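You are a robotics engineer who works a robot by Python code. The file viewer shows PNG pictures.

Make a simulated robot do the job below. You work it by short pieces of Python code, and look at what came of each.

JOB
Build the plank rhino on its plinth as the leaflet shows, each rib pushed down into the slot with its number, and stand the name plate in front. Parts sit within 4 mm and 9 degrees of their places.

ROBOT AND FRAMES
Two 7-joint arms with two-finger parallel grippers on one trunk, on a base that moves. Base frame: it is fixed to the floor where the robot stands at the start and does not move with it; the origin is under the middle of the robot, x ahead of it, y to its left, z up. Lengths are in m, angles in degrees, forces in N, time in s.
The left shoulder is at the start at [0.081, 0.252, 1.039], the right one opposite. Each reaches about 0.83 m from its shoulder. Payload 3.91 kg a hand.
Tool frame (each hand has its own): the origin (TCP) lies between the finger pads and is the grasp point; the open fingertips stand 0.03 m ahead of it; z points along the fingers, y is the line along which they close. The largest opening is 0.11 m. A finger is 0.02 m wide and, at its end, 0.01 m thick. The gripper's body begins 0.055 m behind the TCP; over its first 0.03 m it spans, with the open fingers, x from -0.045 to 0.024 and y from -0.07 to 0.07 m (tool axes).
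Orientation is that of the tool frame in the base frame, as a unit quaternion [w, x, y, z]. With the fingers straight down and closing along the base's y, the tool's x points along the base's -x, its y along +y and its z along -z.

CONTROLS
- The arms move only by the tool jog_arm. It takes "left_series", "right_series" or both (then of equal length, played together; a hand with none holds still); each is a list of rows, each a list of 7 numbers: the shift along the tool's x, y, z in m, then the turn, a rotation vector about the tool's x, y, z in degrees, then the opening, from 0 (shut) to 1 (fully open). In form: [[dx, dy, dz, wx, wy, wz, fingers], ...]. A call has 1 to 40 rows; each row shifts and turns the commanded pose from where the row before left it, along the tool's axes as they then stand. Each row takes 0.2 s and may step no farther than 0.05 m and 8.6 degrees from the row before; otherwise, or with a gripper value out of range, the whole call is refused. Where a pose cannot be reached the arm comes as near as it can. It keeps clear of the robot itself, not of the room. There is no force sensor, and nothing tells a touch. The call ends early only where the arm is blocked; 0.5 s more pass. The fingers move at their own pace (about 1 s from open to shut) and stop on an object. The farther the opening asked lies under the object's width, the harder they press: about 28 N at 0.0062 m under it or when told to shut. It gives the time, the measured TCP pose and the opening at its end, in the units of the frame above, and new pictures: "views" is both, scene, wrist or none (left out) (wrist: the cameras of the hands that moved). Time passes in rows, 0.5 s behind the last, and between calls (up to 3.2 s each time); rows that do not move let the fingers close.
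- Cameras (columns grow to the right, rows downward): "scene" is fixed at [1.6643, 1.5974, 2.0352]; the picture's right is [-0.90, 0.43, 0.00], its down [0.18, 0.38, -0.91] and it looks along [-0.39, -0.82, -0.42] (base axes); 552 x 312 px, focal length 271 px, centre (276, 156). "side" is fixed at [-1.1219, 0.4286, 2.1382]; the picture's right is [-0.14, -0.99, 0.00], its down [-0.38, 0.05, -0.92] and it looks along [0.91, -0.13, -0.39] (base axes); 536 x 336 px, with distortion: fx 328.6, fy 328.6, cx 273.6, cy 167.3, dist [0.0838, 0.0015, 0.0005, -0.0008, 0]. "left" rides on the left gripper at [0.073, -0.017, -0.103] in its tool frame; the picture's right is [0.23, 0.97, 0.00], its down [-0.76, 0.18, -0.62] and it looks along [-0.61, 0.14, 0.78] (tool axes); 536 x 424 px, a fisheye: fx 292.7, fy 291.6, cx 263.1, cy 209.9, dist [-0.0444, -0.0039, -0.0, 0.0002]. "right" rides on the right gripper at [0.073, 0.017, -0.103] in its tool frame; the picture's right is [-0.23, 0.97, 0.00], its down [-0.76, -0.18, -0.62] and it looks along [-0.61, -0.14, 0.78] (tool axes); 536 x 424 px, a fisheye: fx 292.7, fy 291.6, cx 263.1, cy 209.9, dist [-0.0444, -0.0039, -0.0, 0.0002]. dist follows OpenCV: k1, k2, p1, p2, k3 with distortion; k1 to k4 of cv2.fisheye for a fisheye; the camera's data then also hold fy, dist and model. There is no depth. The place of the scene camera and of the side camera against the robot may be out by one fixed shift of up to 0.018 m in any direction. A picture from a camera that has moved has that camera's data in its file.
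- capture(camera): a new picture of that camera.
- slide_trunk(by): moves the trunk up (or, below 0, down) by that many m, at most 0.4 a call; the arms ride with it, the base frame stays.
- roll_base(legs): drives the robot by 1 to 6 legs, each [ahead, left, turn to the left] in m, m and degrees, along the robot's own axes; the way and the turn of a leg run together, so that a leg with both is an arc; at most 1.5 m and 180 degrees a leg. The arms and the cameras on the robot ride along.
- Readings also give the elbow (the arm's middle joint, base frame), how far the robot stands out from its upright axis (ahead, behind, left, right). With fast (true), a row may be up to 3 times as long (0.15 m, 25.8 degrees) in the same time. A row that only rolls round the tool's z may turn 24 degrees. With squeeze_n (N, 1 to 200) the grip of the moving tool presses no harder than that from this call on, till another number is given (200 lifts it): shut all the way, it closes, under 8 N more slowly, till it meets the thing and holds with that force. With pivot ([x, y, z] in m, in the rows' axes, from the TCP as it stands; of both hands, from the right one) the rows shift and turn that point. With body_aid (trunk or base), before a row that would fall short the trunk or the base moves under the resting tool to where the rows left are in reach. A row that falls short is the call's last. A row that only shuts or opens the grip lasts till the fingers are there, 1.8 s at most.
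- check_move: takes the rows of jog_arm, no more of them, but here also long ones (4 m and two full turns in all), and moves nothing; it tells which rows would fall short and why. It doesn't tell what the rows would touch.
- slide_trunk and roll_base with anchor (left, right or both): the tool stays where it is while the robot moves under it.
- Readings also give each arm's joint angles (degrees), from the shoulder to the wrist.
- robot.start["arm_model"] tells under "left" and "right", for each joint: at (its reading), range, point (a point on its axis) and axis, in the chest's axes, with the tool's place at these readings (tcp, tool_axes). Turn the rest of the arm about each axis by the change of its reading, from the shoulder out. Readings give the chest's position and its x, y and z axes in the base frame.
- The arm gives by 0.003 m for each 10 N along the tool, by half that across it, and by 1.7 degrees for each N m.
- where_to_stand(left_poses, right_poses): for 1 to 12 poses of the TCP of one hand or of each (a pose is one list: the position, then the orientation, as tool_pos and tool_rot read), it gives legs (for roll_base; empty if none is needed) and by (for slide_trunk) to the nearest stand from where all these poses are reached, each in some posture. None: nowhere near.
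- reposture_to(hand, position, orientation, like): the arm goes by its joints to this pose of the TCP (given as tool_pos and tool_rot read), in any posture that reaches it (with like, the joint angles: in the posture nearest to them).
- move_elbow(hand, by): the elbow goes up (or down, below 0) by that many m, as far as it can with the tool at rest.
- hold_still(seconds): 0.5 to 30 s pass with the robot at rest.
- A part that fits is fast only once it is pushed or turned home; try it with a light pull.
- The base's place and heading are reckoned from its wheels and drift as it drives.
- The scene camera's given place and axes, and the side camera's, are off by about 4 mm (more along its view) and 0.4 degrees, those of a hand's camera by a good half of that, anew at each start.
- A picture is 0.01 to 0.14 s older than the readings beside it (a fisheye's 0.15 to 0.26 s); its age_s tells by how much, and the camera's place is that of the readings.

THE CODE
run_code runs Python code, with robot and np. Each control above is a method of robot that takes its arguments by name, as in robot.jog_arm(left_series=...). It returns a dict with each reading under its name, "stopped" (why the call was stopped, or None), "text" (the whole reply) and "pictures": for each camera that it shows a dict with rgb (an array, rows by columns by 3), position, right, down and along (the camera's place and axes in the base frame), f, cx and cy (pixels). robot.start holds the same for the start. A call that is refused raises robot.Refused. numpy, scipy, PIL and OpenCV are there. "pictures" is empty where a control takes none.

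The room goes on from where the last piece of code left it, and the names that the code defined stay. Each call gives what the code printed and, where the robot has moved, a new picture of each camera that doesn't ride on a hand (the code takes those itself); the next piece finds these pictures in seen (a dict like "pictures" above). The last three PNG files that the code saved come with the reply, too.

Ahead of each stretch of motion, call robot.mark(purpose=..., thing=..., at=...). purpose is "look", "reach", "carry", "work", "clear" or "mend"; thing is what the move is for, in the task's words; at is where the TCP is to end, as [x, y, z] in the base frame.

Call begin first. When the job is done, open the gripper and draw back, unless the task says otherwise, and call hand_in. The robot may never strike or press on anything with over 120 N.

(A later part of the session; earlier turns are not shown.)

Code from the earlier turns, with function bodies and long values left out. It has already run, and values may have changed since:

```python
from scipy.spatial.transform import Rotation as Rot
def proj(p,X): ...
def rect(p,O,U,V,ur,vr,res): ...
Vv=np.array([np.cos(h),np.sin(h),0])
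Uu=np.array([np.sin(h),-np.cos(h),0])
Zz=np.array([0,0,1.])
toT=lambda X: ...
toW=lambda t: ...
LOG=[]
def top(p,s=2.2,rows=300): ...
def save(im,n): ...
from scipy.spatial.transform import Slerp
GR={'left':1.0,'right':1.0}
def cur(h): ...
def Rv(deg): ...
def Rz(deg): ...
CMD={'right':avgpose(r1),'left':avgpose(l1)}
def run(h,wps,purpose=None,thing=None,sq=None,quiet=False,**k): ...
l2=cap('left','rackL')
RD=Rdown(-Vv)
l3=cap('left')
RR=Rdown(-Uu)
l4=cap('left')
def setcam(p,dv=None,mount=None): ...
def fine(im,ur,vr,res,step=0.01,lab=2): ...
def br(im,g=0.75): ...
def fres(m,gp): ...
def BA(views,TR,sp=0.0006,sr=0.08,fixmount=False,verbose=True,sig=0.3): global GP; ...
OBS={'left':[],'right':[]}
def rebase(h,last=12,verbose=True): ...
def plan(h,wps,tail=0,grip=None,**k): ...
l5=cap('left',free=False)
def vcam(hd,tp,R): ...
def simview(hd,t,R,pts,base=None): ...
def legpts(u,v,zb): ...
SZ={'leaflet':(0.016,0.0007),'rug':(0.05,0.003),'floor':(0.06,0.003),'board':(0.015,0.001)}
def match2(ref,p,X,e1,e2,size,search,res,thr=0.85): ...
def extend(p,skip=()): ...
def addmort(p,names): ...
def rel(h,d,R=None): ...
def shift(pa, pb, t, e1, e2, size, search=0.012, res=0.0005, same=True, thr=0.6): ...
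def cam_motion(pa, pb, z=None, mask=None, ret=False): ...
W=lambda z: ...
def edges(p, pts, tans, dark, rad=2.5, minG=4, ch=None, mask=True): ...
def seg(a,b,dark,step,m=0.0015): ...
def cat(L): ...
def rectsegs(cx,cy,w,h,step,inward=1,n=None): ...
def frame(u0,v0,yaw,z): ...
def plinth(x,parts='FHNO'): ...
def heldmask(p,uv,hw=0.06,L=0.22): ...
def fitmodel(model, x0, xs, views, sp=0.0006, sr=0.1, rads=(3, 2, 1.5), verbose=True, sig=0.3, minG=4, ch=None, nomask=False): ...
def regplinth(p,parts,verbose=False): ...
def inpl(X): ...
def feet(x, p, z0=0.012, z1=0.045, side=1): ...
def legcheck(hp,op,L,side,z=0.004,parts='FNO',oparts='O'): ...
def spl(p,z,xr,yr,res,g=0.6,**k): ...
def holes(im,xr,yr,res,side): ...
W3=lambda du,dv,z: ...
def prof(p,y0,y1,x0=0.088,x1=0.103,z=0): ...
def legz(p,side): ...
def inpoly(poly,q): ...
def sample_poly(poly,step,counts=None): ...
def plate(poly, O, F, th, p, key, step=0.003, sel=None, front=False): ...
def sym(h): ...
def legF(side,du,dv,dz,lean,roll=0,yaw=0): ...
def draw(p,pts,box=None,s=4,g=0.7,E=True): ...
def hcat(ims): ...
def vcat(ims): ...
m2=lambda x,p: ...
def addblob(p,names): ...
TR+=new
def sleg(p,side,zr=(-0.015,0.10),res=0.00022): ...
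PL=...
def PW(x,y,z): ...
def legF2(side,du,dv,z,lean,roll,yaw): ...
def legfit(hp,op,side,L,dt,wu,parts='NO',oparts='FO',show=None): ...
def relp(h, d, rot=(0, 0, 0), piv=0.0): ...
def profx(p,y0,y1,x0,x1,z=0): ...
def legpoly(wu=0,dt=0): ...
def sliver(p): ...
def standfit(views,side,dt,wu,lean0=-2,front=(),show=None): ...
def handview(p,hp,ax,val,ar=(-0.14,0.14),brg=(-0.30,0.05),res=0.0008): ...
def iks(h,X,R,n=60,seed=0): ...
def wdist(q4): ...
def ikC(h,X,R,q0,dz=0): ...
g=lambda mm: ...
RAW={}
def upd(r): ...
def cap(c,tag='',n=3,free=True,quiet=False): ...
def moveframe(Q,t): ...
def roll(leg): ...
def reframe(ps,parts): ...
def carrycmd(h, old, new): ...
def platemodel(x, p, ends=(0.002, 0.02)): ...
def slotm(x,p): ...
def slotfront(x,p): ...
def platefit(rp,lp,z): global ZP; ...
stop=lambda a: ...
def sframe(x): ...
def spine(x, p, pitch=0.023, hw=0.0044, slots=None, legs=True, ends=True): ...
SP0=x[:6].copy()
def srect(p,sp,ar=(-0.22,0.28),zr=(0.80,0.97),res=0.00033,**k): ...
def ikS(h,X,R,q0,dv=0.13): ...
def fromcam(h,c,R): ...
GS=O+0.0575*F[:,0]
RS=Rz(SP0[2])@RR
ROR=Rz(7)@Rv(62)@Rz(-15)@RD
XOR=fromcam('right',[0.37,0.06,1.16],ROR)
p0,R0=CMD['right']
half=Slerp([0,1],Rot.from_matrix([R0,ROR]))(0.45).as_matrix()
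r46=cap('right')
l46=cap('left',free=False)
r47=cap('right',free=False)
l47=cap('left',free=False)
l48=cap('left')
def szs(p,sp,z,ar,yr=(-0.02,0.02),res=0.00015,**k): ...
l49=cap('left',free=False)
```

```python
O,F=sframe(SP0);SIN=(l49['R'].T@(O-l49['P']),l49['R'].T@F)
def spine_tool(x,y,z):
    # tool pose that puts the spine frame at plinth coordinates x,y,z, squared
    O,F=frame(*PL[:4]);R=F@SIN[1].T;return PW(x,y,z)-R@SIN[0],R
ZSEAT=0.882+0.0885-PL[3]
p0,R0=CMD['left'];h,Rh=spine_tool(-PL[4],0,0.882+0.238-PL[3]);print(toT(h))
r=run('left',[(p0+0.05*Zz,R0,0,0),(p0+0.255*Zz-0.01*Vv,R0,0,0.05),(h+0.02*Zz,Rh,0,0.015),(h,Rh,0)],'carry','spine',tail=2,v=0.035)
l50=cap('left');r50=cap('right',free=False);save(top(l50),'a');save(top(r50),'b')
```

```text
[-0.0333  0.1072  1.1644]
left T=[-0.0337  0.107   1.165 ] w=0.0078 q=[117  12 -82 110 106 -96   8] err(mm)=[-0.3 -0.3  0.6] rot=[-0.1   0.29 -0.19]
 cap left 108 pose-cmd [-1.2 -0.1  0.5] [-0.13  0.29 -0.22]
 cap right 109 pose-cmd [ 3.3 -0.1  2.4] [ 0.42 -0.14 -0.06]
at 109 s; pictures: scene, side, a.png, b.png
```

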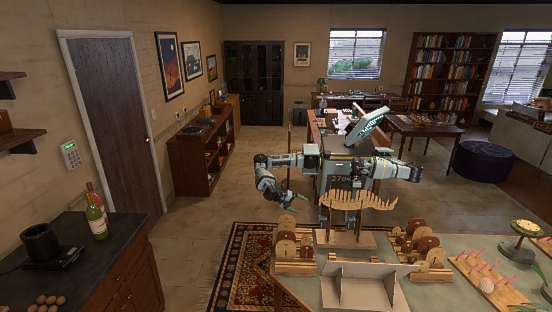

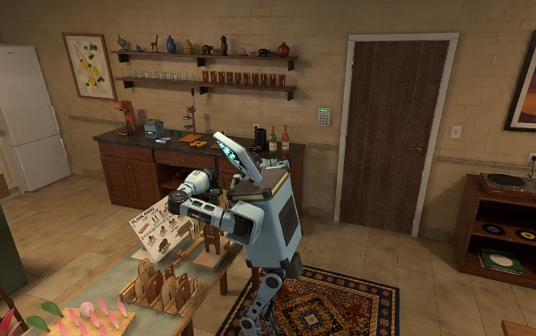

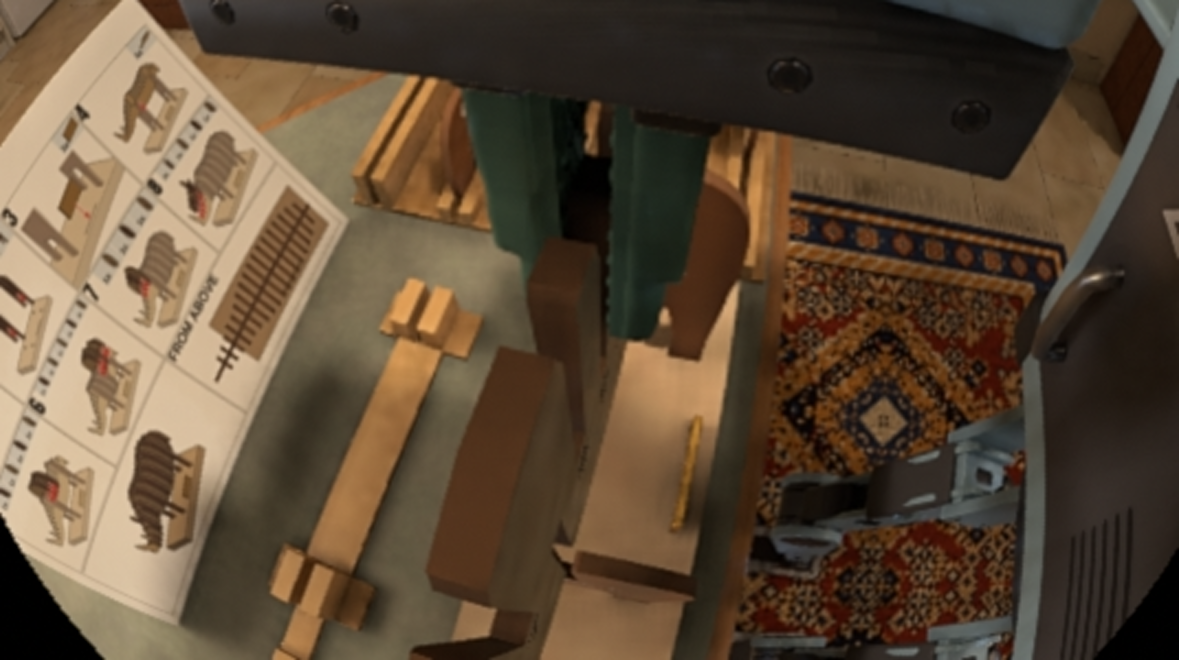

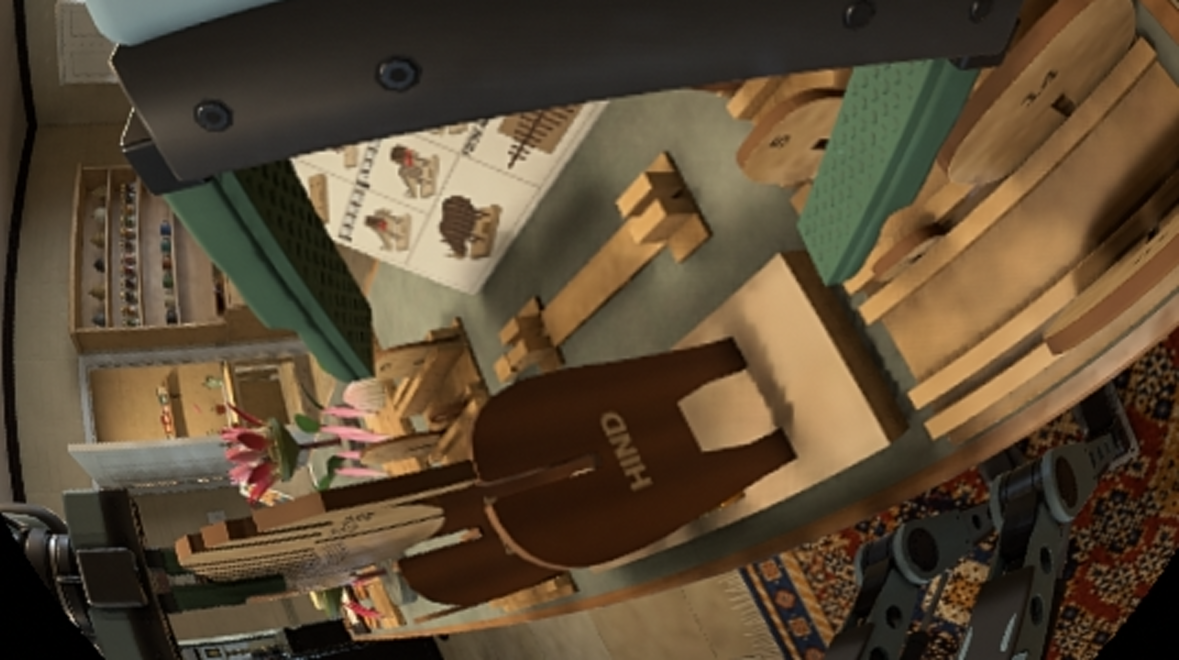

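```python
def trackobs(p,names=('leaflet','board','floor','rug','lm')):
    out=[]
    for t in TR:
        if t['name'] not in names or t.get('dead'): continue
        size,res=t.get('sz') or SZ.get(t['name'],(0.012,0.0006))
        d=lambda q:(q['position']-t['X'])/np.linalg.norm(q['position']-t['X'])
        ref,uv=max(t['obs'],key=lambda o:d(o[0])@d(p))
        if np.hypot(*(proj(ref,t['X'])-uv))>1.0: continue
        o=match2(ref,p,t['X'],t['e1'],t['e2'],size,max(0.006,res*5),res)
        if o is not None: out.append((t['X'],proj(p,t['X']+o)))
    return out
def register(p,models,sp=0.0012,sr=0.15,pts=True,verbose=True,rads=(3,2,1.5)):
    # models: list of (pts,tans,dark|None,sigma_px,nomask)
    sc=np.array([sp]*3+[np.radians(sr)]*3);y=p.get('dv',np.zeros(6))/sc
    ob=trackobs(p) if pts else [];PX=np.array([o[0] for o in ob]).reshape(-1,3);PU=np.array([o[1] for o in ob]).reshape(-1,2)
    def setp(y): p['dv']=y*sc;setcam(p)
    for rad in rads:
        setp(y);X=[];U=[];N=[];Sg=[]
        for a,t,d,sg,nm in models:
            uv,n,gq,ok=edges(p,a,t,d,rad)
            if not nm: ok&=heldmask(p,uv)
            X.append(a[ok]);U.append(uv[ok]);N.append(n[ok]);Sg.append(sg/np.sqrt(np.clip(gq[ok]/12,0.2,1)))
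        cnt=[len(a) for a in X];X,U,N,Sg=map(np.concatenate,(X,U,N,Sg));Sg=np.r_[Sg,np.full(2*len(PX),0.7)]
        def res(y):
            setp(y);return np.r_[((proj(p,X).reshape(-1,2)-U)*N).sum(1),(proj(p,PX).reshape(-1,2)-PU).ravel() if len(PX) else []]
        for it in range(4):
            r=res(y);J=np.array([(res(y+np.eye(6)[k]*1e-3)-r)/1e-3 for k in range(6)]).T
            w=1/(1+(r/np.maximum(0.25*rad,Sg*0.7))**2)/Sg**2;H=J.T@(J*w[:,None])+np.eye(6);y=y-np.linalg.solve(H,J.T@(w*r)+y)
    r=res(y);p['E']=(U,r[:len(U)])
    if verbose: print('  reg',p['id'],p['cam'],cnt,'med %.2f'%np.median(np.abs(r[:len(U)])),'pts',len(PX),'%.2f'%np.median(np.abs(r[len(U):])) if len(PX) else '',(p['dv']*([1e3]*3+[57.3]*3)).round(2),'sd',(np.sqrt(np.diag(np.linalg.inv(H)))[:3]*sp*1e3).round(2))
def legpoly(wu=0,dt=0):
    ah=86.3 if dt else 89.5
    return sym([(17.5,ah),(24,ah-34),(24,0),(48,0),(48,40),(50+wu*.3,80),(52+wu*.7,130),(53.5+wu,165+dt*.5),(51+wu,190+dt*.7),(45+wu,205+dt),(35+wu,216+dt),(20,221.5+dt),(6.2,223+dt),(4.4,219+dt),(4.4,156+dt*.5)])
def legedges(p,side,zmax=0.16,front=False):
    return plate(legpoly(*((0,0) if side>0 else (1,7))),*legF2(side,0,0,-0.018,0,0,0),0.008,p,{},sel=lambda q:(q[:,1]>0.022)&(q[:,1]<zmax)&((np.abs(q[:,0])>0.01)|(q[:,1]<0.1)),front=front)
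l50['held']=(-0.2,0.26,-0.03,0.12)
register(l50,[plinth(PL,'O')+(0.3,False),legedges(l50,1)+(0.6,False)])
register(r50,[plinth(PL,'O')+(0.3,False),legedges(r50,1)+(0.6,False)])
def spine_in(p):
    O=p['P']+p['R']@SIN[0];F=p['R']@SIN[1];return O,F
O,F=spine_in(l50);print('slots',[(inpl(O+a*F[:,0]-0.06*F[:,2])*1e3).round(2) for a in(0,0.184)],np.degrees(Rot.from_matrix(frame(*PL[:4])[1].T@F).as_rotvec()).round(2))
def spx(p,x,yr,zr,res,**k):
    O,F=frame(*PL[:4]);return fine(br(rect(p,O+x*F[:,0],F[:,1],Zz,yr,zr,res),0.6),yr,zr,res,**k)
save(hcat([spx(r50,0.096,(-0.03,0.03),(0.17,0.30),0.00017,step=0.005),spx(r50,0.162,(-0.03,0.03),(0.17,0.30),0.00017,step=0.005),spx(r50,-0.088,(-0.03,0.03),(0.17,0.30),0.00017,step=0.005),spl(l50,0.212,(-0.12,-0.065),(-0.06,0.04),0.00015,step=0.005)]),'a')
```

```text
reg 108 left [37, 45] med 0.18 pts 21 0.10 [ 0.37 -0.56 -0.39 -0.02  0.02 -0.11] sd [0.43 0.42 0.45]
  reg 109 right [87, 147] med 0.15 pts 7 0.40 [ 0.87 -0.29  0.49 -0.05  0.07  0.11] sd [0.34 0.33 0.47]
slots [array([-93.24,  -0.42, 227.17]), array([ 90.76,  -1.48, 226.22])] [-0.16  0.3  -0.33]
at 109 s; pictures: a.png
```

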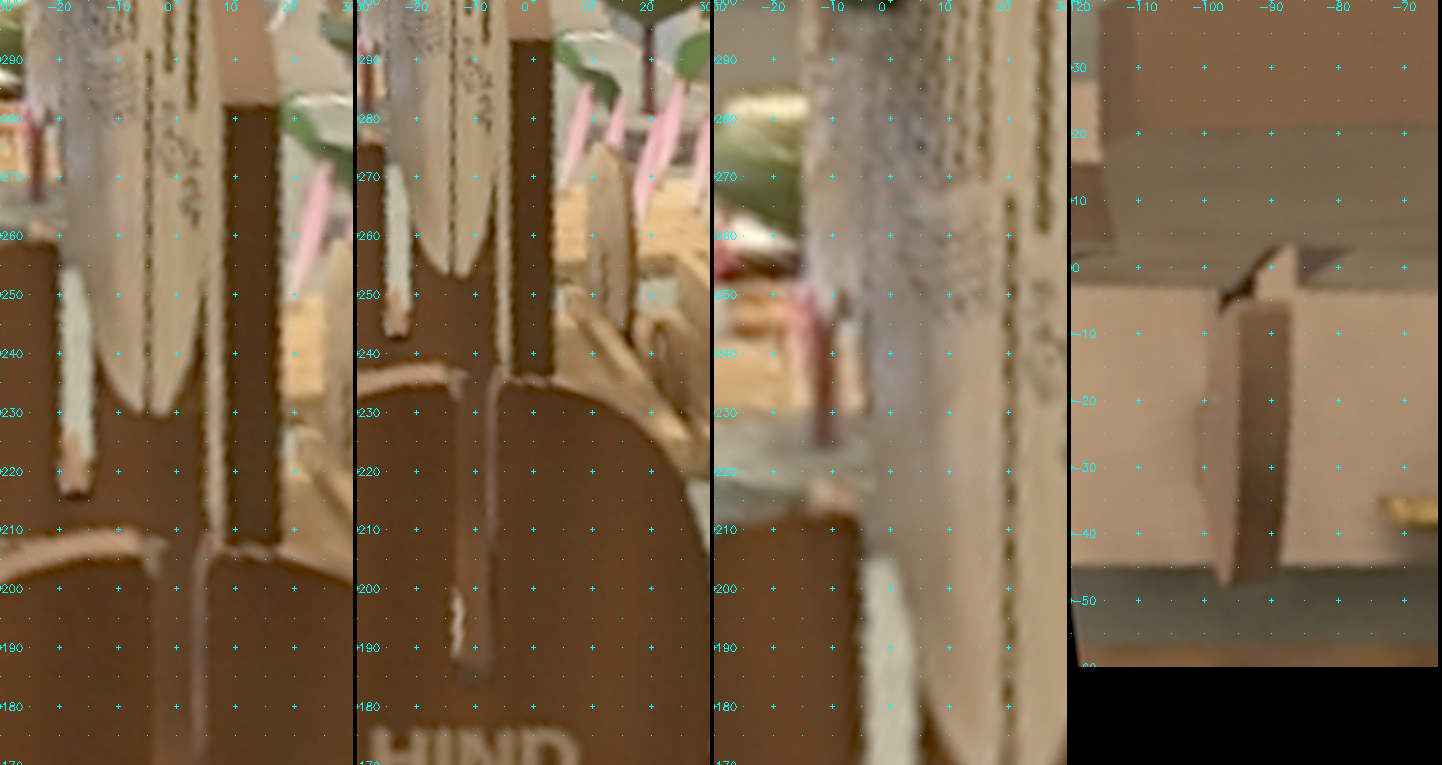

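```python
a,R=relp('left',[1.5,0.4,-10],(0.1,-0.25,0.15),0.1);b,_=relp('left',[1.5,0.4,-32],(0.1,-0.25,0.15),0.1)
r=run('left',[(a,R,0,0),(b,R,0)],'carry','spine',v=0.007,tail=0)
if toT(cur('left')[0])[2]-b[2]<0.003:
    c,_=relp('left',[0,0,-46]);r=run('left',[(c,R,0)],v=0.012,tail=1)
l51=cap('left',free=False);r51=cap('right',free=False);l51['held']=l50['held']
register(l51,[plinth(PL,'O')+(0.3,False),legedges(l51,1,0.1)+(0.6,False)])
register(r51,[plinth(PL,'O')+(0.3,False),legedges(r51,1)+(0.6,False)])
O,F=spine_in(l51);print('slots',[(inpl(O+a*F[:,0]-0.06*F[:,2])*1e3).round(2) for a in(0,0.184)],np.degrees(Rot.from_matrix(frame(*PL[:4])[1].T@F).as_rotvec()).round(2))
print('hind',standfit([r51],1,0,0,lean0=0,front=[r51]))
save(hcat([spx(r51,0.096,(-0.06,0.06),(0.1,0.27),0.00025,step=0.005,lab=4),spl(l51,0.212,(-0.12,-0.065),(-0.06,0.04),0.00015,step=0.005)]),'a')
```

```text
left T=[-0.0353  0.1061  1.1318] w=0.0078 q=[114  13 -85 112 103 -93  10] err(mm)=[-3.1 -1.4 -0.6] rot=[-0.28 -0.07  0.13]
left T=[-0.0335  0.1065  1.0881] w=0.0078 q=[111  13 -89 114  98 -89  11] err(mm)=[-1.3 -1.   1.7] rot=[-0.28 -0.07  0.13]
 cap left 110 pose-cmd [-1.6 -0.9  1.3] [-0.29 -0.1   0.09]
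 cap right 111 pose-cmd [ 3.4 -0.   2.4] [ 0.42 -0.14 -0.07]
  reg 110 left [34, 26] med 0.18 pts 16 0.12 [-0.3  -0.58 -0.75  0.1  -0.03 -0.07] sd [0.44 0.39 0.47]
  reg 111 right [89, 147] med 0.15 pts 8 0.34 [ 0.89 -0.64  1.07  0.03  0.06  0.1 ] sd [0.33 0.31 0.47]
slots [array([-91.96,  -1.63, 148.94]), array([ 92.03,  -1.08, 150.03])] [-0.09 -0.34  0.17]
stand 1 [ 0.01 -0.58  1.78  0.46 -0.13] [(231, np.float64(0.29))]
hind [ 0.     -0.0006  0.0018  0.4567 -0.1343]
at 113 s; pictures: scene, side, a.png
```

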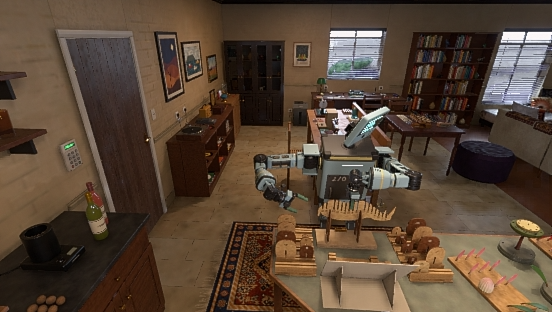

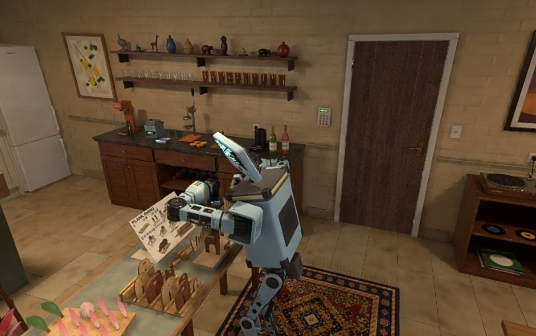

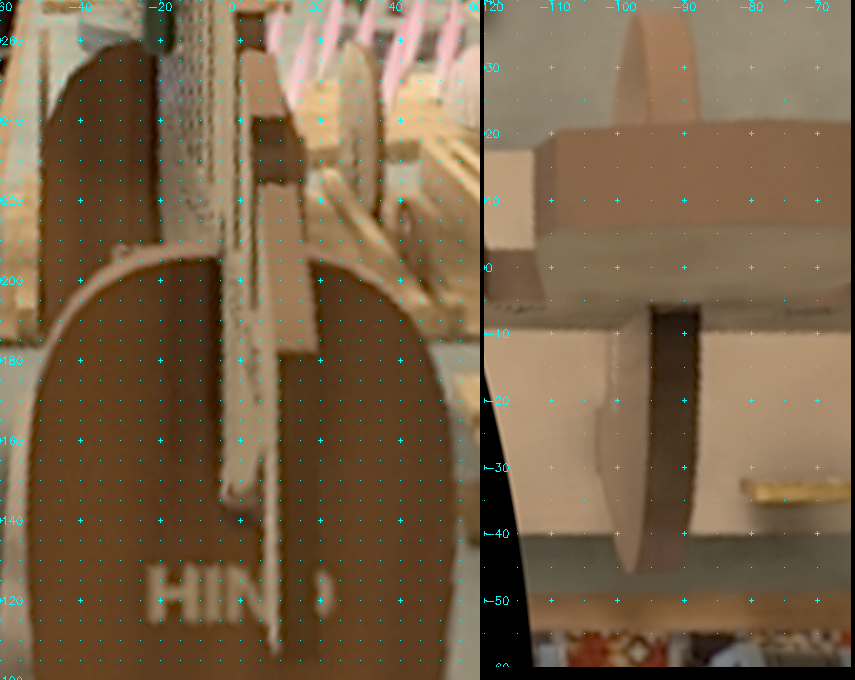

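```python
a,R=relp('left',[0,0.7,-20])
r=run('left',[(a,R,0)],'work','spine',v=0.006,tail=0)
if toT(cur('left')[0])[2]-a[2]<0.0045:
    c,_=relp('left',[0,0,-45]);d,_=relp('left',[0,0,-55]);r=run('left',[(c,R,0,0),(d,R,0)],v=0.011,tail=1)
l52=cap('left',free=False);r52=cap('right',free=False);l52['held']=l50['held']
register(l52,[plinth(PL,'O')+(0.3,False),legedges(l52,1,0.1)+(0.6,False)])
register(r52,[plinth(PL,'O')+(0.3,False),legedges(r52,1)+(0.6,False)])
O,F=spine_in(l52);print('slots',[(inpl(O+a*F[:,0])*1e3).round(2) for a in(0,0.184)],np.degrees(Rot.from_matrix(frame(*PL[:4])[1].T@F).as_rotvec()).round(2))
save(hcat([top(l52,1.5),top(r52,1.5)]),'a')
```

```text
left T=[-0.0313  0.107   1.0656] w=0.0078 q=[109  13 -91 114  95 -88  11] err(mm)=[ 1.  -1.1 -0.8] rot=[-0.28 -0.07  0.02]
left T=[-0.0357  0.1071  1.0114] w=0.0078 q=[104  13 -96 114  88 -84  11] err(mm)=[-3.4 -1.  -0. ] rot=[-0.28 -0.07  0.02]
 cap left 112 pose-cmd [-3.4 -0.7  0.2] [-0.26 -0.03  0.03]
 cap right 113 pose-cmd [ 3.3 -0.1  2.4] [ 0.42 -0.14 -0.06]
  reg 112 left [47, 23] med 0.12 pts 10 0.13 [-0.48 -0.61  1.61  0.07 -0.07 -0.08] sd [0.43 0.29 0.24]
  reg 113 right [85, 137] med 0.15 pts 8 0.42 [ 1.2  -0.52  0.85 -0.02  0.11  0.11] sd [0.34 0.31 0.49]
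slots [array([-94.22,  -0.7 , 135.24]), array([ 89.78,  -0.39, 136.24])] [-0.06 -0.31  0.1 ]
at 116 s; pictures: scene, side, a.png
```

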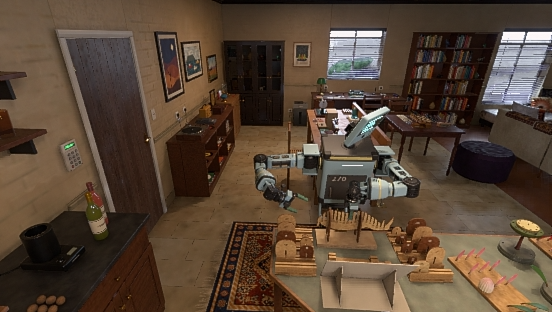

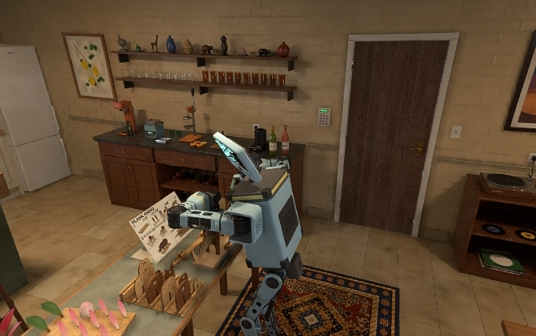

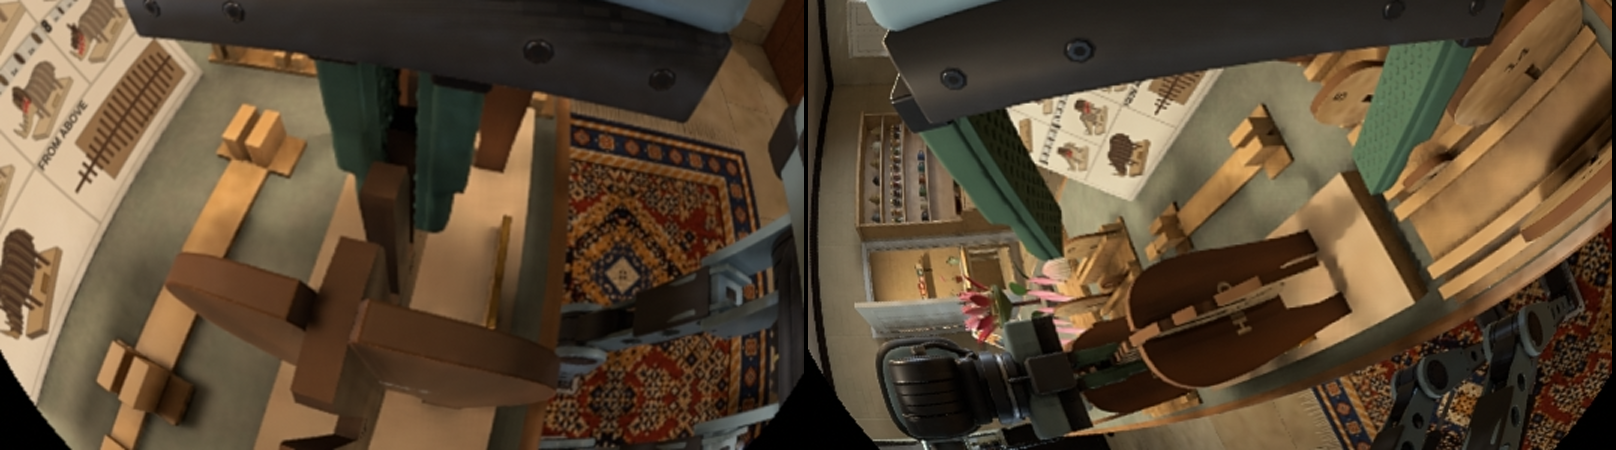

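```python
a,R=relp('left',[1.8,0.2,-8],(0,0.2,0),0.05)
r=run('left',[(a,R,0)],'work','spine',v=0.003,tail=1)
l53=cap('left',free=False);r53=cap('right',free=False);l53['held']=l50['held']
register(l53,[plinth(PL,'O')+(0.3,False),legedges(l53,1,0.1)+(0.6,False)])
O,F=spine_in(l53);print('slots',[(inpl(O+a*F[:,0])*1e3).round(2) for a in(0,0.184)],np.degrees(Rot.from_matrix(frame(*PL[:4])[1].T@F).as_rotvec()).round(2))
print(cam_motion(l52,l53))
```

```text
left T=[-0.0307  0.1059  1.0114] w=0.0078 q=[104  12 -96 113  88 -85  11] err(mm)=[-0.4 -2.5  8. ] rot=[-0.    0.04  0.02]
 cap left 114 pose-cmd [-1.3 -1.6  8.3] [-0.    0.06  0.01]
 cap right 115 pose-cmd [ 2.4 -1.5  2.5] [ 0.37 -0.13 -0.01]
  reg 114 left [45, 23] med 0.11 pts 10 0.24 [-1.23  0.21  0.12  0.05  0.02 -0.07] sd [0.44 0.29 0.24]
slots [array([-91.55,  -0.87, 134.22]), array([ 92.45,  -0.6 , 134.03])] [0.13 0.06 0.09]
TCP move mm [ 2.01 -0.08 -1.89] rot [ 0.16  0.26 -0.18] n=86 med=0.08
at 117 s; pictures: scene, side
```

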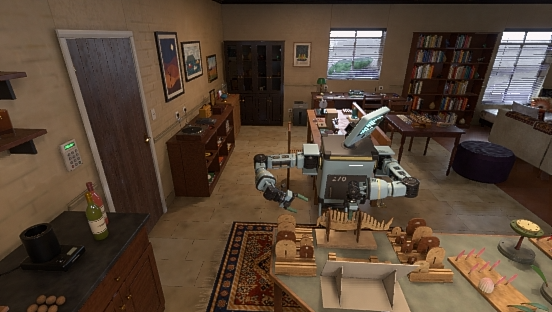

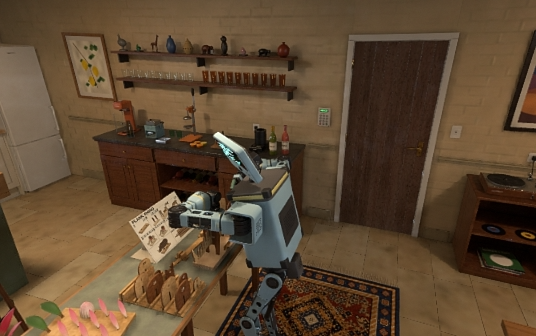

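```python
import inspect
import dis
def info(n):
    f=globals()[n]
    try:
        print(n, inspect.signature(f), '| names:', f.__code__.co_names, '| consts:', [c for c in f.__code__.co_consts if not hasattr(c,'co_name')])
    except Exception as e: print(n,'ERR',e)
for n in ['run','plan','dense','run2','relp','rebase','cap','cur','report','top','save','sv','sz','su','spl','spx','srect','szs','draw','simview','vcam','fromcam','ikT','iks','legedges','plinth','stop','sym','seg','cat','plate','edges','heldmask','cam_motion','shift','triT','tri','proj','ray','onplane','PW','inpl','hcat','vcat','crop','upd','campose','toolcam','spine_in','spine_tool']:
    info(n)
```

```text
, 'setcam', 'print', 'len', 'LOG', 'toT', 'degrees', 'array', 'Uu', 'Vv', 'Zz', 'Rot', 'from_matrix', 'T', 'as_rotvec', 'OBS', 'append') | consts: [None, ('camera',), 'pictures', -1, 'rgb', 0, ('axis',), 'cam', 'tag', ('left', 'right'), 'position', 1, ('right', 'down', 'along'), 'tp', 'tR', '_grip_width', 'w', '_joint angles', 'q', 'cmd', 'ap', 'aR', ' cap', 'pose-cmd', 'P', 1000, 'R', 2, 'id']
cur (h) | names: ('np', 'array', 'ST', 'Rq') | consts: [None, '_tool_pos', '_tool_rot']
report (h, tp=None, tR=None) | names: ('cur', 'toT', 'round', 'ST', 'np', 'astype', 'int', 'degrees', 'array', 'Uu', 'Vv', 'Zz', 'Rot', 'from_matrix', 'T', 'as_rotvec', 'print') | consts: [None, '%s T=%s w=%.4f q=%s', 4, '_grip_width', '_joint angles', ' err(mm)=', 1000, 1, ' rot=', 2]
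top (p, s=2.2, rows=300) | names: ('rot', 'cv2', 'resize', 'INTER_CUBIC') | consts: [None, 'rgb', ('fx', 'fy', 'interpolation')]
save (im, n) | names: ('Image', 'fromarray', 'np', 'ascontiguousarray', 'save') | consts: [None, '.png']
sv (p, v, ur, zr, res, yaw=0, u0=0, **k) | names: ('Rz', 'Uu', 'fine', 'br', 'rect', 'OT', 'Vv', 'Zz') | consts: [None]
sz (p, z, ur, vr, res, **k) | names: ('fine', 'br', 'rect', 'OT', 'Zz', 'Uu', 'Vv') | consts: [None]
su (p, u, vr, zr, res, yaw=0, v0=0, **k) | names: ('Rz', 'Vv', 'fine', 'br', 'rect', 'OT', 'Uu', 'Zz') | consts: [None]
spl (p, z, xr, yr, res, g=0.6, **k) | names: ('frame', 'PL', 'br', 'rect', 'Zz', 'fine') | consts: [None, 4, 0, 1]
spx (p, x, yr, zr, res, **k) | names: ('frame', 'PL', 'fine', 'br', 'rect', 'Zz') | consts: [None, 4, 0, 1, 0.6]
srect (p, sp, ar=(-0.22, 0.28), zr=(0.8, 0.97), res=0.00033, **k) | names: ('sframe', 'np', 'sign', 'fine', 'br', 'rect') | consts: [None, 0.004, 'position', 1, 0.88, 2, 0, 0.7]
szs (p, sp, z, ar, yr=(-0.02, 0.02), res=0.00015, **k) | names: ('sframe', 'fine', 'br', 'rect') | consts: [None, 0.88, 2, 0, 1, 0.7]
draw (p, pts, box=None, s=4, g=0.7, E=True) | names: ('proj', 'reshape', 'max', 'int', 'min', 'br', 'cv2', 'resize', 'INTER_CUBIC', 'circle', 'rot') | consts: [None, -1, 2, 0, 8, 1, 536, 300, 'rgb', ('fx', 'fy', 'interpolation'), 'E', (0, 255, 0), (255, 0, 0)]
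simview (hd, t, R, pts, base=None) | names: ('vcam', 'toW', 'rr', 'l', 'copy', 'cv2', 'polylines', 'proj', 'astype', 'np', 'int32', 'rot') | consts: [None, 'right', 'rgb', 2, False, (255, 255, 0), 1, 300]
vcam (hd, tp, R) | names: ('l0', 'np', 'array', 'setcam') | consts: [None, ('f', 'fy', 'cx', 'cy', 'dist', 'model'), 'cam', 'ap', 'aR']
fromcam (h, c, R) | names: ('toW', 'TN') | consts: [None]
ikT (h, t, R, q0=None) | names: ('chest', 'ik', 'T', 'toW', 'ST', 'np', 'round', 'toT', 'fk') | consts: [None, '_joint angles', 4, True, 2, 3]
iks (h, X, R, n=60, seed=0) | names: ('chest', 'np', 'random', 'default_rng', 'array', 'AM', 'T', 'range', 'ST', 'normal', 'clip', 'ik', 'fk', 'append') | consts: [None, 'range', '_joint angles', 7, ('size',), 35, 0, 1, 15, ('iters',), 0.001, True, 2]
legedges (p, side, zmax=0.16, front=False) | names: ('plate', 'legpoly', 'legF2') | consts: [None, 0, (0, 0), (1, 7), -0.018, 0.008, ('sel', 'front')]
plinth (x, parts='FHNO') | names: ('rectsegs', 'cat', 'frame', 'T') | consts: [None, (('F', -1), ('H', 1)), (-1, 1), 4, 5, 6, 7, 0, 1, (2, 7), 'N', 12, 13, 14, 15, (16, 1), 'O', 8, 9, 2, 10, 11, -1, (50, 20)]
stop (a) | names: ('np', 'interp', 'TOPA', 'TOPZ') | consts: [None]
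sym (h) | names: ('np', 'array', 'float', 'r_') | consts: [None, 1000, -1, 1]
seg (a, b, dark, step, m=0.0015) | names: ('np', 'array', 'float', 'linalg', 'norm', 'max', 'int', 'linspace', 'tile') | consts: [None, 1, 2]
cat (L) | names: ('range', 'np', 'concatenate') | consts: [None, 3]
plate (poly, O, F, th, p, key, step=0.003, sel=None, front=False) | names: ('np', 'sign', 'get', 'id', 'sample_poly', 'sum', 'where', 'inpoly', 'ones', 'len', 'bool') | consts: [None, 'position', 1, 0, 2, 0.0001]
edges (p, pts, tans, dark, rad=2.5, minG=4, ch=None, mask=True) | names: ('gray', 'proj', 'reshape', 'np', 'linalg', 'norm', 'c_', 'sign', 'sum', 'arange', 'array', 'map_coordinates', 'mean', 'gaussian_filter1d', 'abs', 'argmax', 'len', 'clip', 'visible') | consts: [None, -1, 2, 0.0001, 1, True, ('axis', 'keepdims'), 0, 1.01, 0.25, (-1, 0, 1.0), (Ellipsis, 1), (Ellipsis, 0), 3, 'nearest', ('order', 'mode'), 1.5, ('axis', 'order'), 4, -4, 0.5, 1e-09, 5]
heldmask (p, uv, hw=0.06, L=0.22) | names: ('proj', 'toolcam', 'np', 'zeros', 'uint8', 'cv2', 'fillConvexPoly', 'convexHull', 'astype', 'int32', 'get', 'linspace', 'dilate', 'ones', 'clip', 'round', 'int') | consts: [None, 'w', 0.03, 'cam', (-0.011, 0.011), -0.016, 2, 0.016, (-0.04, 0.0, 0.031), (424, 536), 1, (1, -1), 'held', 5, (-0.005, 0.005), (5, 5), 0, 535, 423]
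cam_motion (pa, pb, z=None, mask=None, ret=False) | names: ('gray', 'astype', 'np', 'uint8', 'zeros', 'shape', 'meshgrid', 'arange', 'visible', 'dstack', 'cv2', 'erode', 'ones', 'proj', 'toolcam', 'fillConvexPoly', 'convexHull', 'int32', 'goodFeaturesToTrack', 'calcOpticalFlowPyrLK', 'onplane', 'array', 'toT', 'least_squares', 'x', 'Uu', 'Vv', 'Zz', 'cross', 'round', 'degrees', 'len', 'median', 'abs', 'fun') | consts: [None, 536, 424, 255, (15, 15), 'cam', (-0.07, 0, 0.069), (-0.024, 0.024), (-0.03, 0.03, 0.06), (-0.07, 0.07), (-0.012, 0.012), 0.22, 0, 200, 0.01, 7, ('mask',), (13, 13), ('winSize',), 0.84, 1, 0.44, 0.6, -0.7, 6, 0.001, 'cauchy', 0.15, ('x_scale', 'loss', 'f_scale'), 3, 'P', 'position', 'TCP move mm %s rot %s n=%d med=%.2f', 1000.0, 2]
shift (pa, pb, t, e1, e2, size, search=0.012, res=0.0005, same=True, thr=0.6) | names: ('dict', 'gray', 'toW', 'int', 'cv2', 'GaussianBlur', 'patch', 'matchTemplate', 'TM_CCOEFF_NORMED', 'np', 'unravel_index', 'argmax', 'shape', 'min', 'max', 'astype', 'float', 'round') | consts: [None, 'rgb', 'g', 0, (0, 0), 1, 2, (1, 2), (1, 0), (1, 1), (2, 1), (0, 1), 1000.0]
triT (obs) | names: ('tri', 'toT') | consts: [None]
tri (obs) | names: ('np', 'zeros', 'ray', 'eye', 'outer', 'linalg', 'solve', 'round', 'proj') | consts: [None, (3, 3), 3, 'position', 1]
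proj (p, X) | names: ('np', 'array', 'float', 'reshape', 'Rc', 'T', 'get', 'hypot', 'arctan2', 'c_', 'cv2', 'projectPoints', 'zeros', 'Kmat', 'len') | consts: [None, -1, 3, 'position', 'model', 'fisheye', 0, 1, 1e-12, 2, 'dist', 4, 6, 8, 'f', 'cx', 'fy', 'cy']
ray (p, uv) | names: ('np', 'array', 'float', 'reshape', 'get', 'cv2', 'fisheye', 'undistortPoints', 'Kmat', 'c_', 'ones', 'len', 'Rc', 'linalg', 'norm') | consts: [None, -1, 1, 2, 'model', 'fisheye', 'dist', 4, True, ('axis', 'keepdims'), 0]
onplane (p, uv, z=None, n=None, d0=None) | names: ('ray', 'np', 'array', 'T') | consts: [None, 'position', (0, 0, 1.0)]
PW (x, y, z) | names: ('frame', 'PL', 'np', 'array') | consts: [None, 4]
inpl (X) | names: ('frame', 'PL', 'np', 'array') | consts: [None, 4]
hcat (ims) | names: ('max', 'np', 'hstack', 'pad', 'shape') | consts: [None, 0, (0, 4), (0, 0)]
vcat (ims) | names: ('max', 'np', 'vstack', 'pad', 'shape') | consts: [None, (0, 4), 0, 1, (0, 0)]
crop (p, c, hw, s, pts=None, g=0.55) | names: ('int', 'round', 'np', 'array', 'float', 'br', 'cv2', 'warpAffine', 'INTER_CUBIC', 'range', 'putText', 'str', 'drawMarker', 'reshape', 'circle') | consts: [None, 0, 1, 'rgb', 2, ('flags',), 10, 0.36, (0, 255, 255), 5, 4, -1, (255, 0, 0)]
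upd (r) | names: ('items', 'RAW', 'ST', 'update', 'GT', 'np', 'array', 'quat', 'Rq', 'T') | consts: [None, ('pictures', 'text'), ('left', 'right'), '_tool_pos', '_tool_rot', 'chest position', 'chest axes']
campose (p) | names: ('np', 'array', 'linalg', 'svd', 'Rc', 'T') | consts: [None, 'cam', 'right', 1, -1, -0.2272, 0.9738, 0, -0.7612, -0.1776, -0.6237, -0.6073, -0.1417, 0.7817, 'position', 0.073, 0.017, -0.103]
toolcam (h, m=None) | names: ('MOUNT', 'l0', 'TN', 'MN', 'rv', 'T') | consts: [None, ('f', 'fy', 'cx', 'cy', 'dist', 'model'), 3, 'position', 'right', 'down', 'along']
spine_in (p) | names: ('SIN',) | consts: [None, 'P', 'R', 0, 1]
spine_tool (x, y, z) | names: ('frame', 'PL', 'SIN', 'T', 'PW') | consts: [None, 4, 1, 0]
at 117 s; pictures: none, as the robot has not moved
```

```python
from PIL import Image
ps=robot.capture(camera='scene')['pictures']['scene']; pd=robot.capture(camera='side')['pictures']['side']
pl=robot.capture(camera='left')['pictures']['left']; pr=robot.capture(camera='right')['pictures']['right']
import cv2
def upx(im,k): return cv2.resize(np.asarray(im),None,fx=k,fy=k,interpolation=cv2.INTER_CUBIC)
Image.fromarray(upx(pd['rgb'],2.5)).save('a.png')
Image.fromarray(upx(pl['rgb'],2)).save('b.png')
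Image.fromarray(upx(pr['rgb'],2)).save('c.png')
print(CMD, GR)
print(cur('left'),cur('right'))
```

```text
{'right': (array([0.9584, 0.3938, 1.0805]), array([[-0.4678, -0.3267, -0.8212],
       [-0.8538,  0.4073,  0.3243],
       [ 0.2285,  0.8529, -0.4695]])), 'left': (array([0.6755, 0.5396, 1.0034]), array([[-0.8737,  0.4865, -0.0028],
       [ 0.4865,  0.8737,  0.0027],
       [ 0.0037,  0.001 , -1.    ]]))} {'left': 0.0, 'right': 1.0}
(array([0.674 , 0.5376, 1.0114]), array([[-0.8739,  0.4862, -0.0034],
       [ 0.4862,  0.8739,  0.0029],
       [ 0.0044,  0.0009, -1.    ]])) (array([0.9604, 0.3912, 1.0827]), array([[-0.4697, -0.3309, -0.8185],
       [-0.8542,  0.4043,  0.3268],
       [ 0.2228,  0.8527, -0.4725]]))
at 117 s; pictures: a.png, b.png, c.png
```

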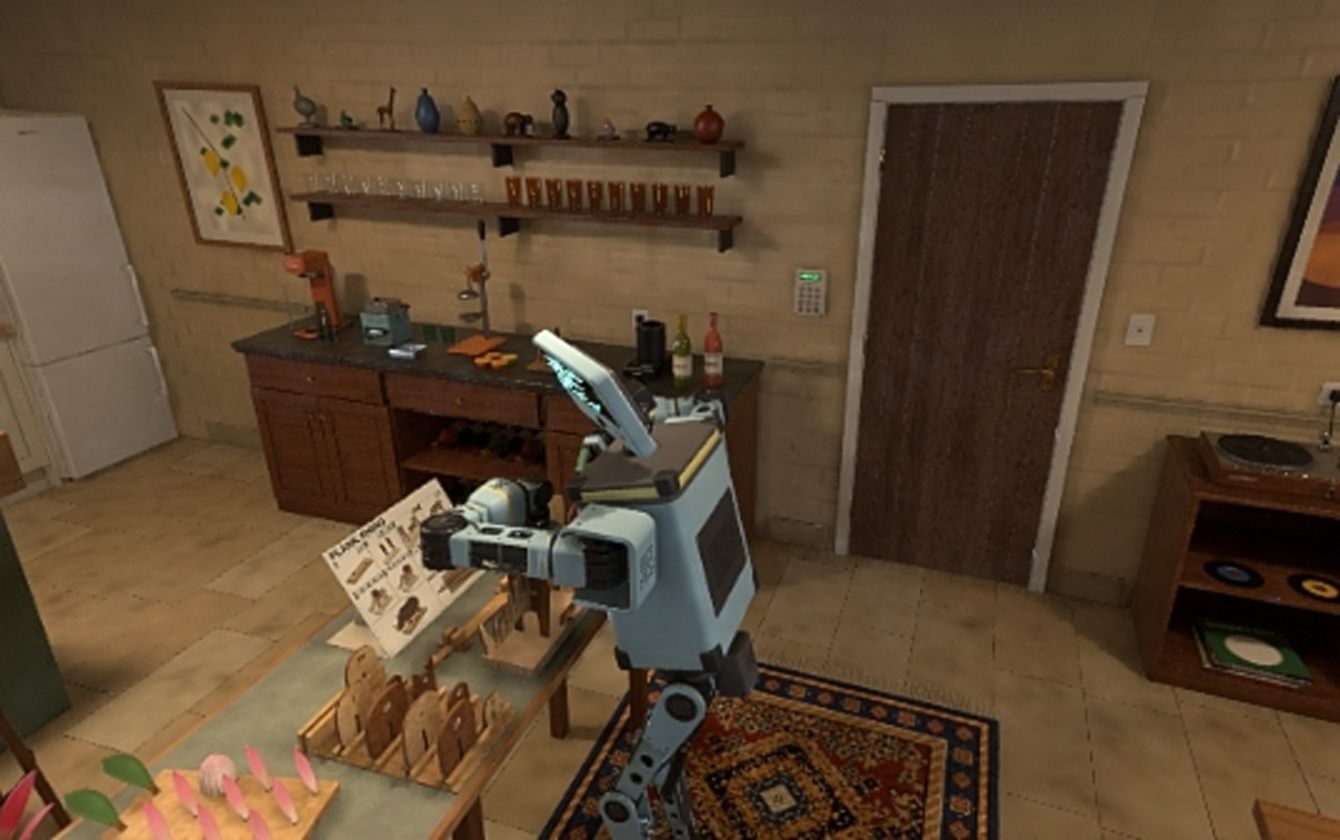

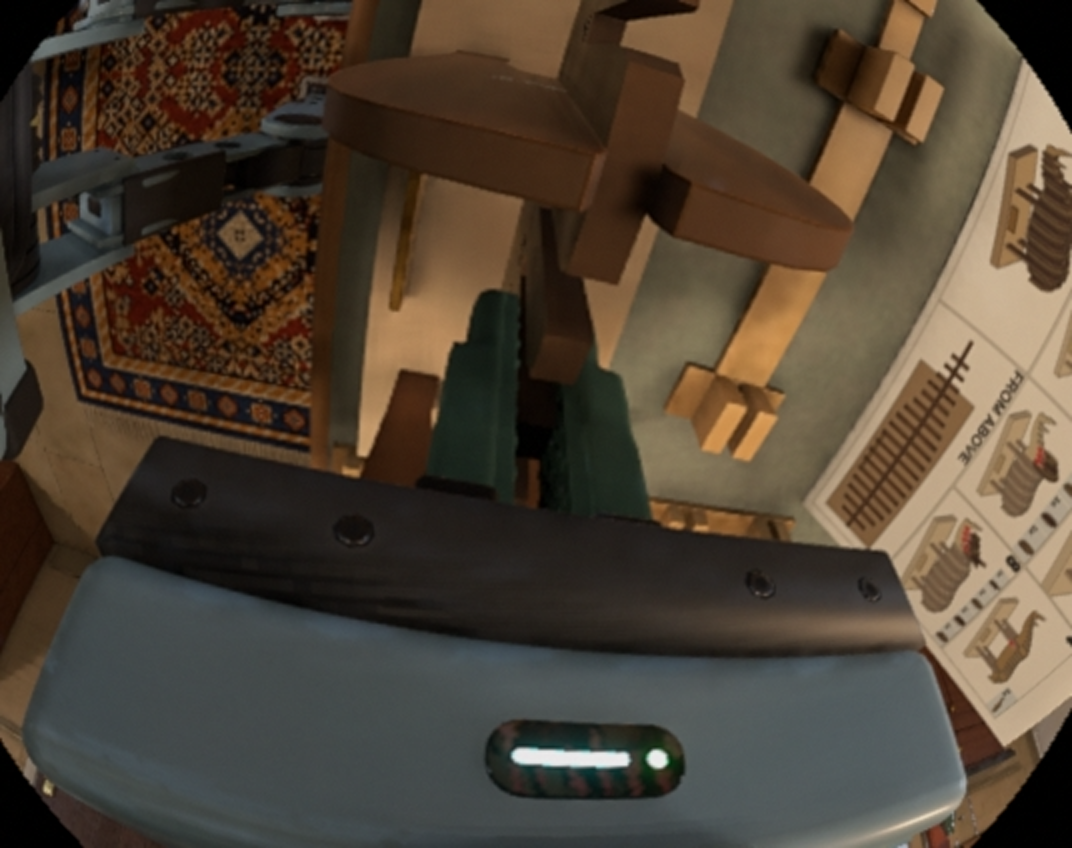

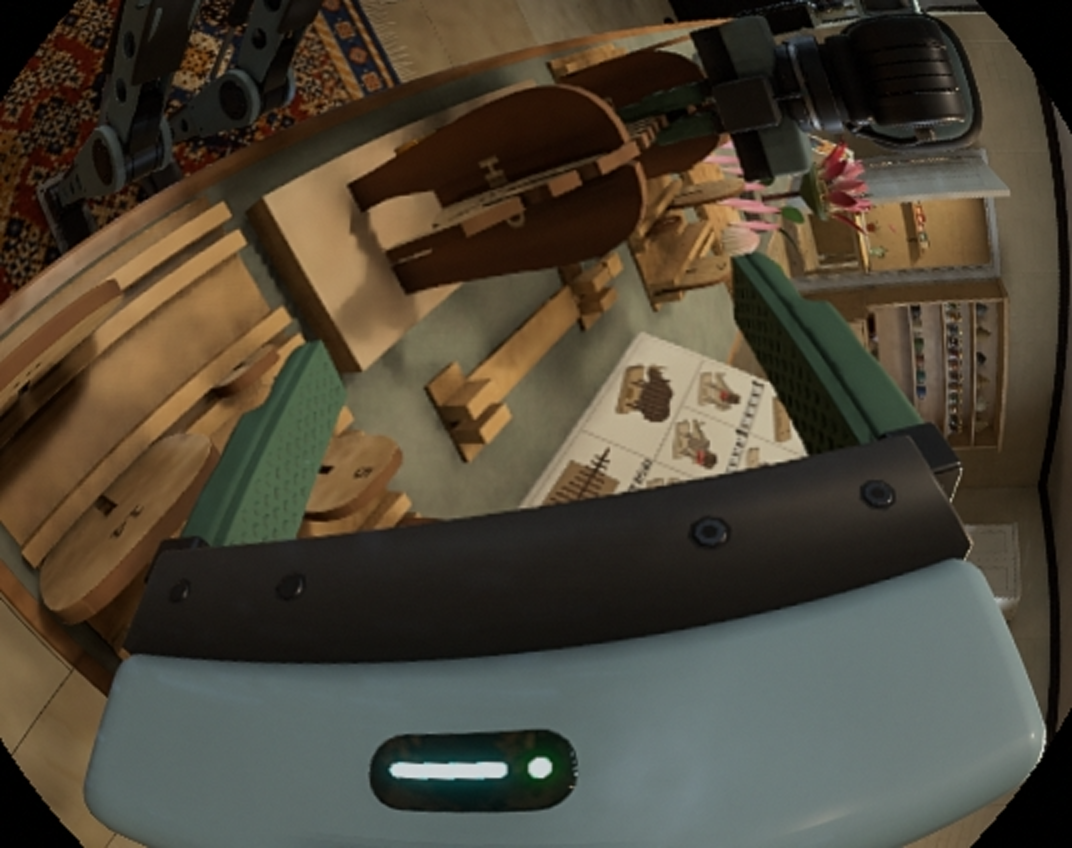

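```python
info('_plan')
for n in ['l0','l2','l3','l4','l5']:
    p=globals()[n]; print(n, toT(p['position']).round(3), p.get('id'))
save(vcat([top(l3,2.0,260),top(l4,2.0,260)]),'a')
save(vcat([top(l5,2.0,260),top(l2,2.0,260)]),'b')
print(len(LOG))
```

```text
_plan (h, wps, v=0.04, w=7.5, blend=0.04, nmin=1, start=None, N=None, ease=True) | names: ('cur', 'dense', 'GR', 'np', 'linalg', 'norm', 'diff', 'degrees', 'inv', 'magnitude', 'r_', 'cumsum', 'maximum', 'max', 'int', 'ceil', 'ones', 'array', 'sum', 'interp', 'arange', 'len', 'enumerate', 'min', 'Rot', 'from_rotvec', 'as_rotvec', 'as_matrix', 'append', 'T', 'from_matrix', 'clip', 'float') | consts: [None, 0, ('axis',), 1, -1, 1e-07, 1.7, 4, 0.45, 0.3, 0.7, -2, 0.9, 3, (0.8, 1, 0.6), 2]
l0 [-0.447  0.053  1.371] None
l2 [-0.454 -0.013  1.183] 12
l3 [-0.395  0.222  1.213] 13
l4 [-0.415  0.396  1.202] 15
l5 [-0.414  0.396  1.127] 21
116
at 117 s; pictures: a.png, b.png
```

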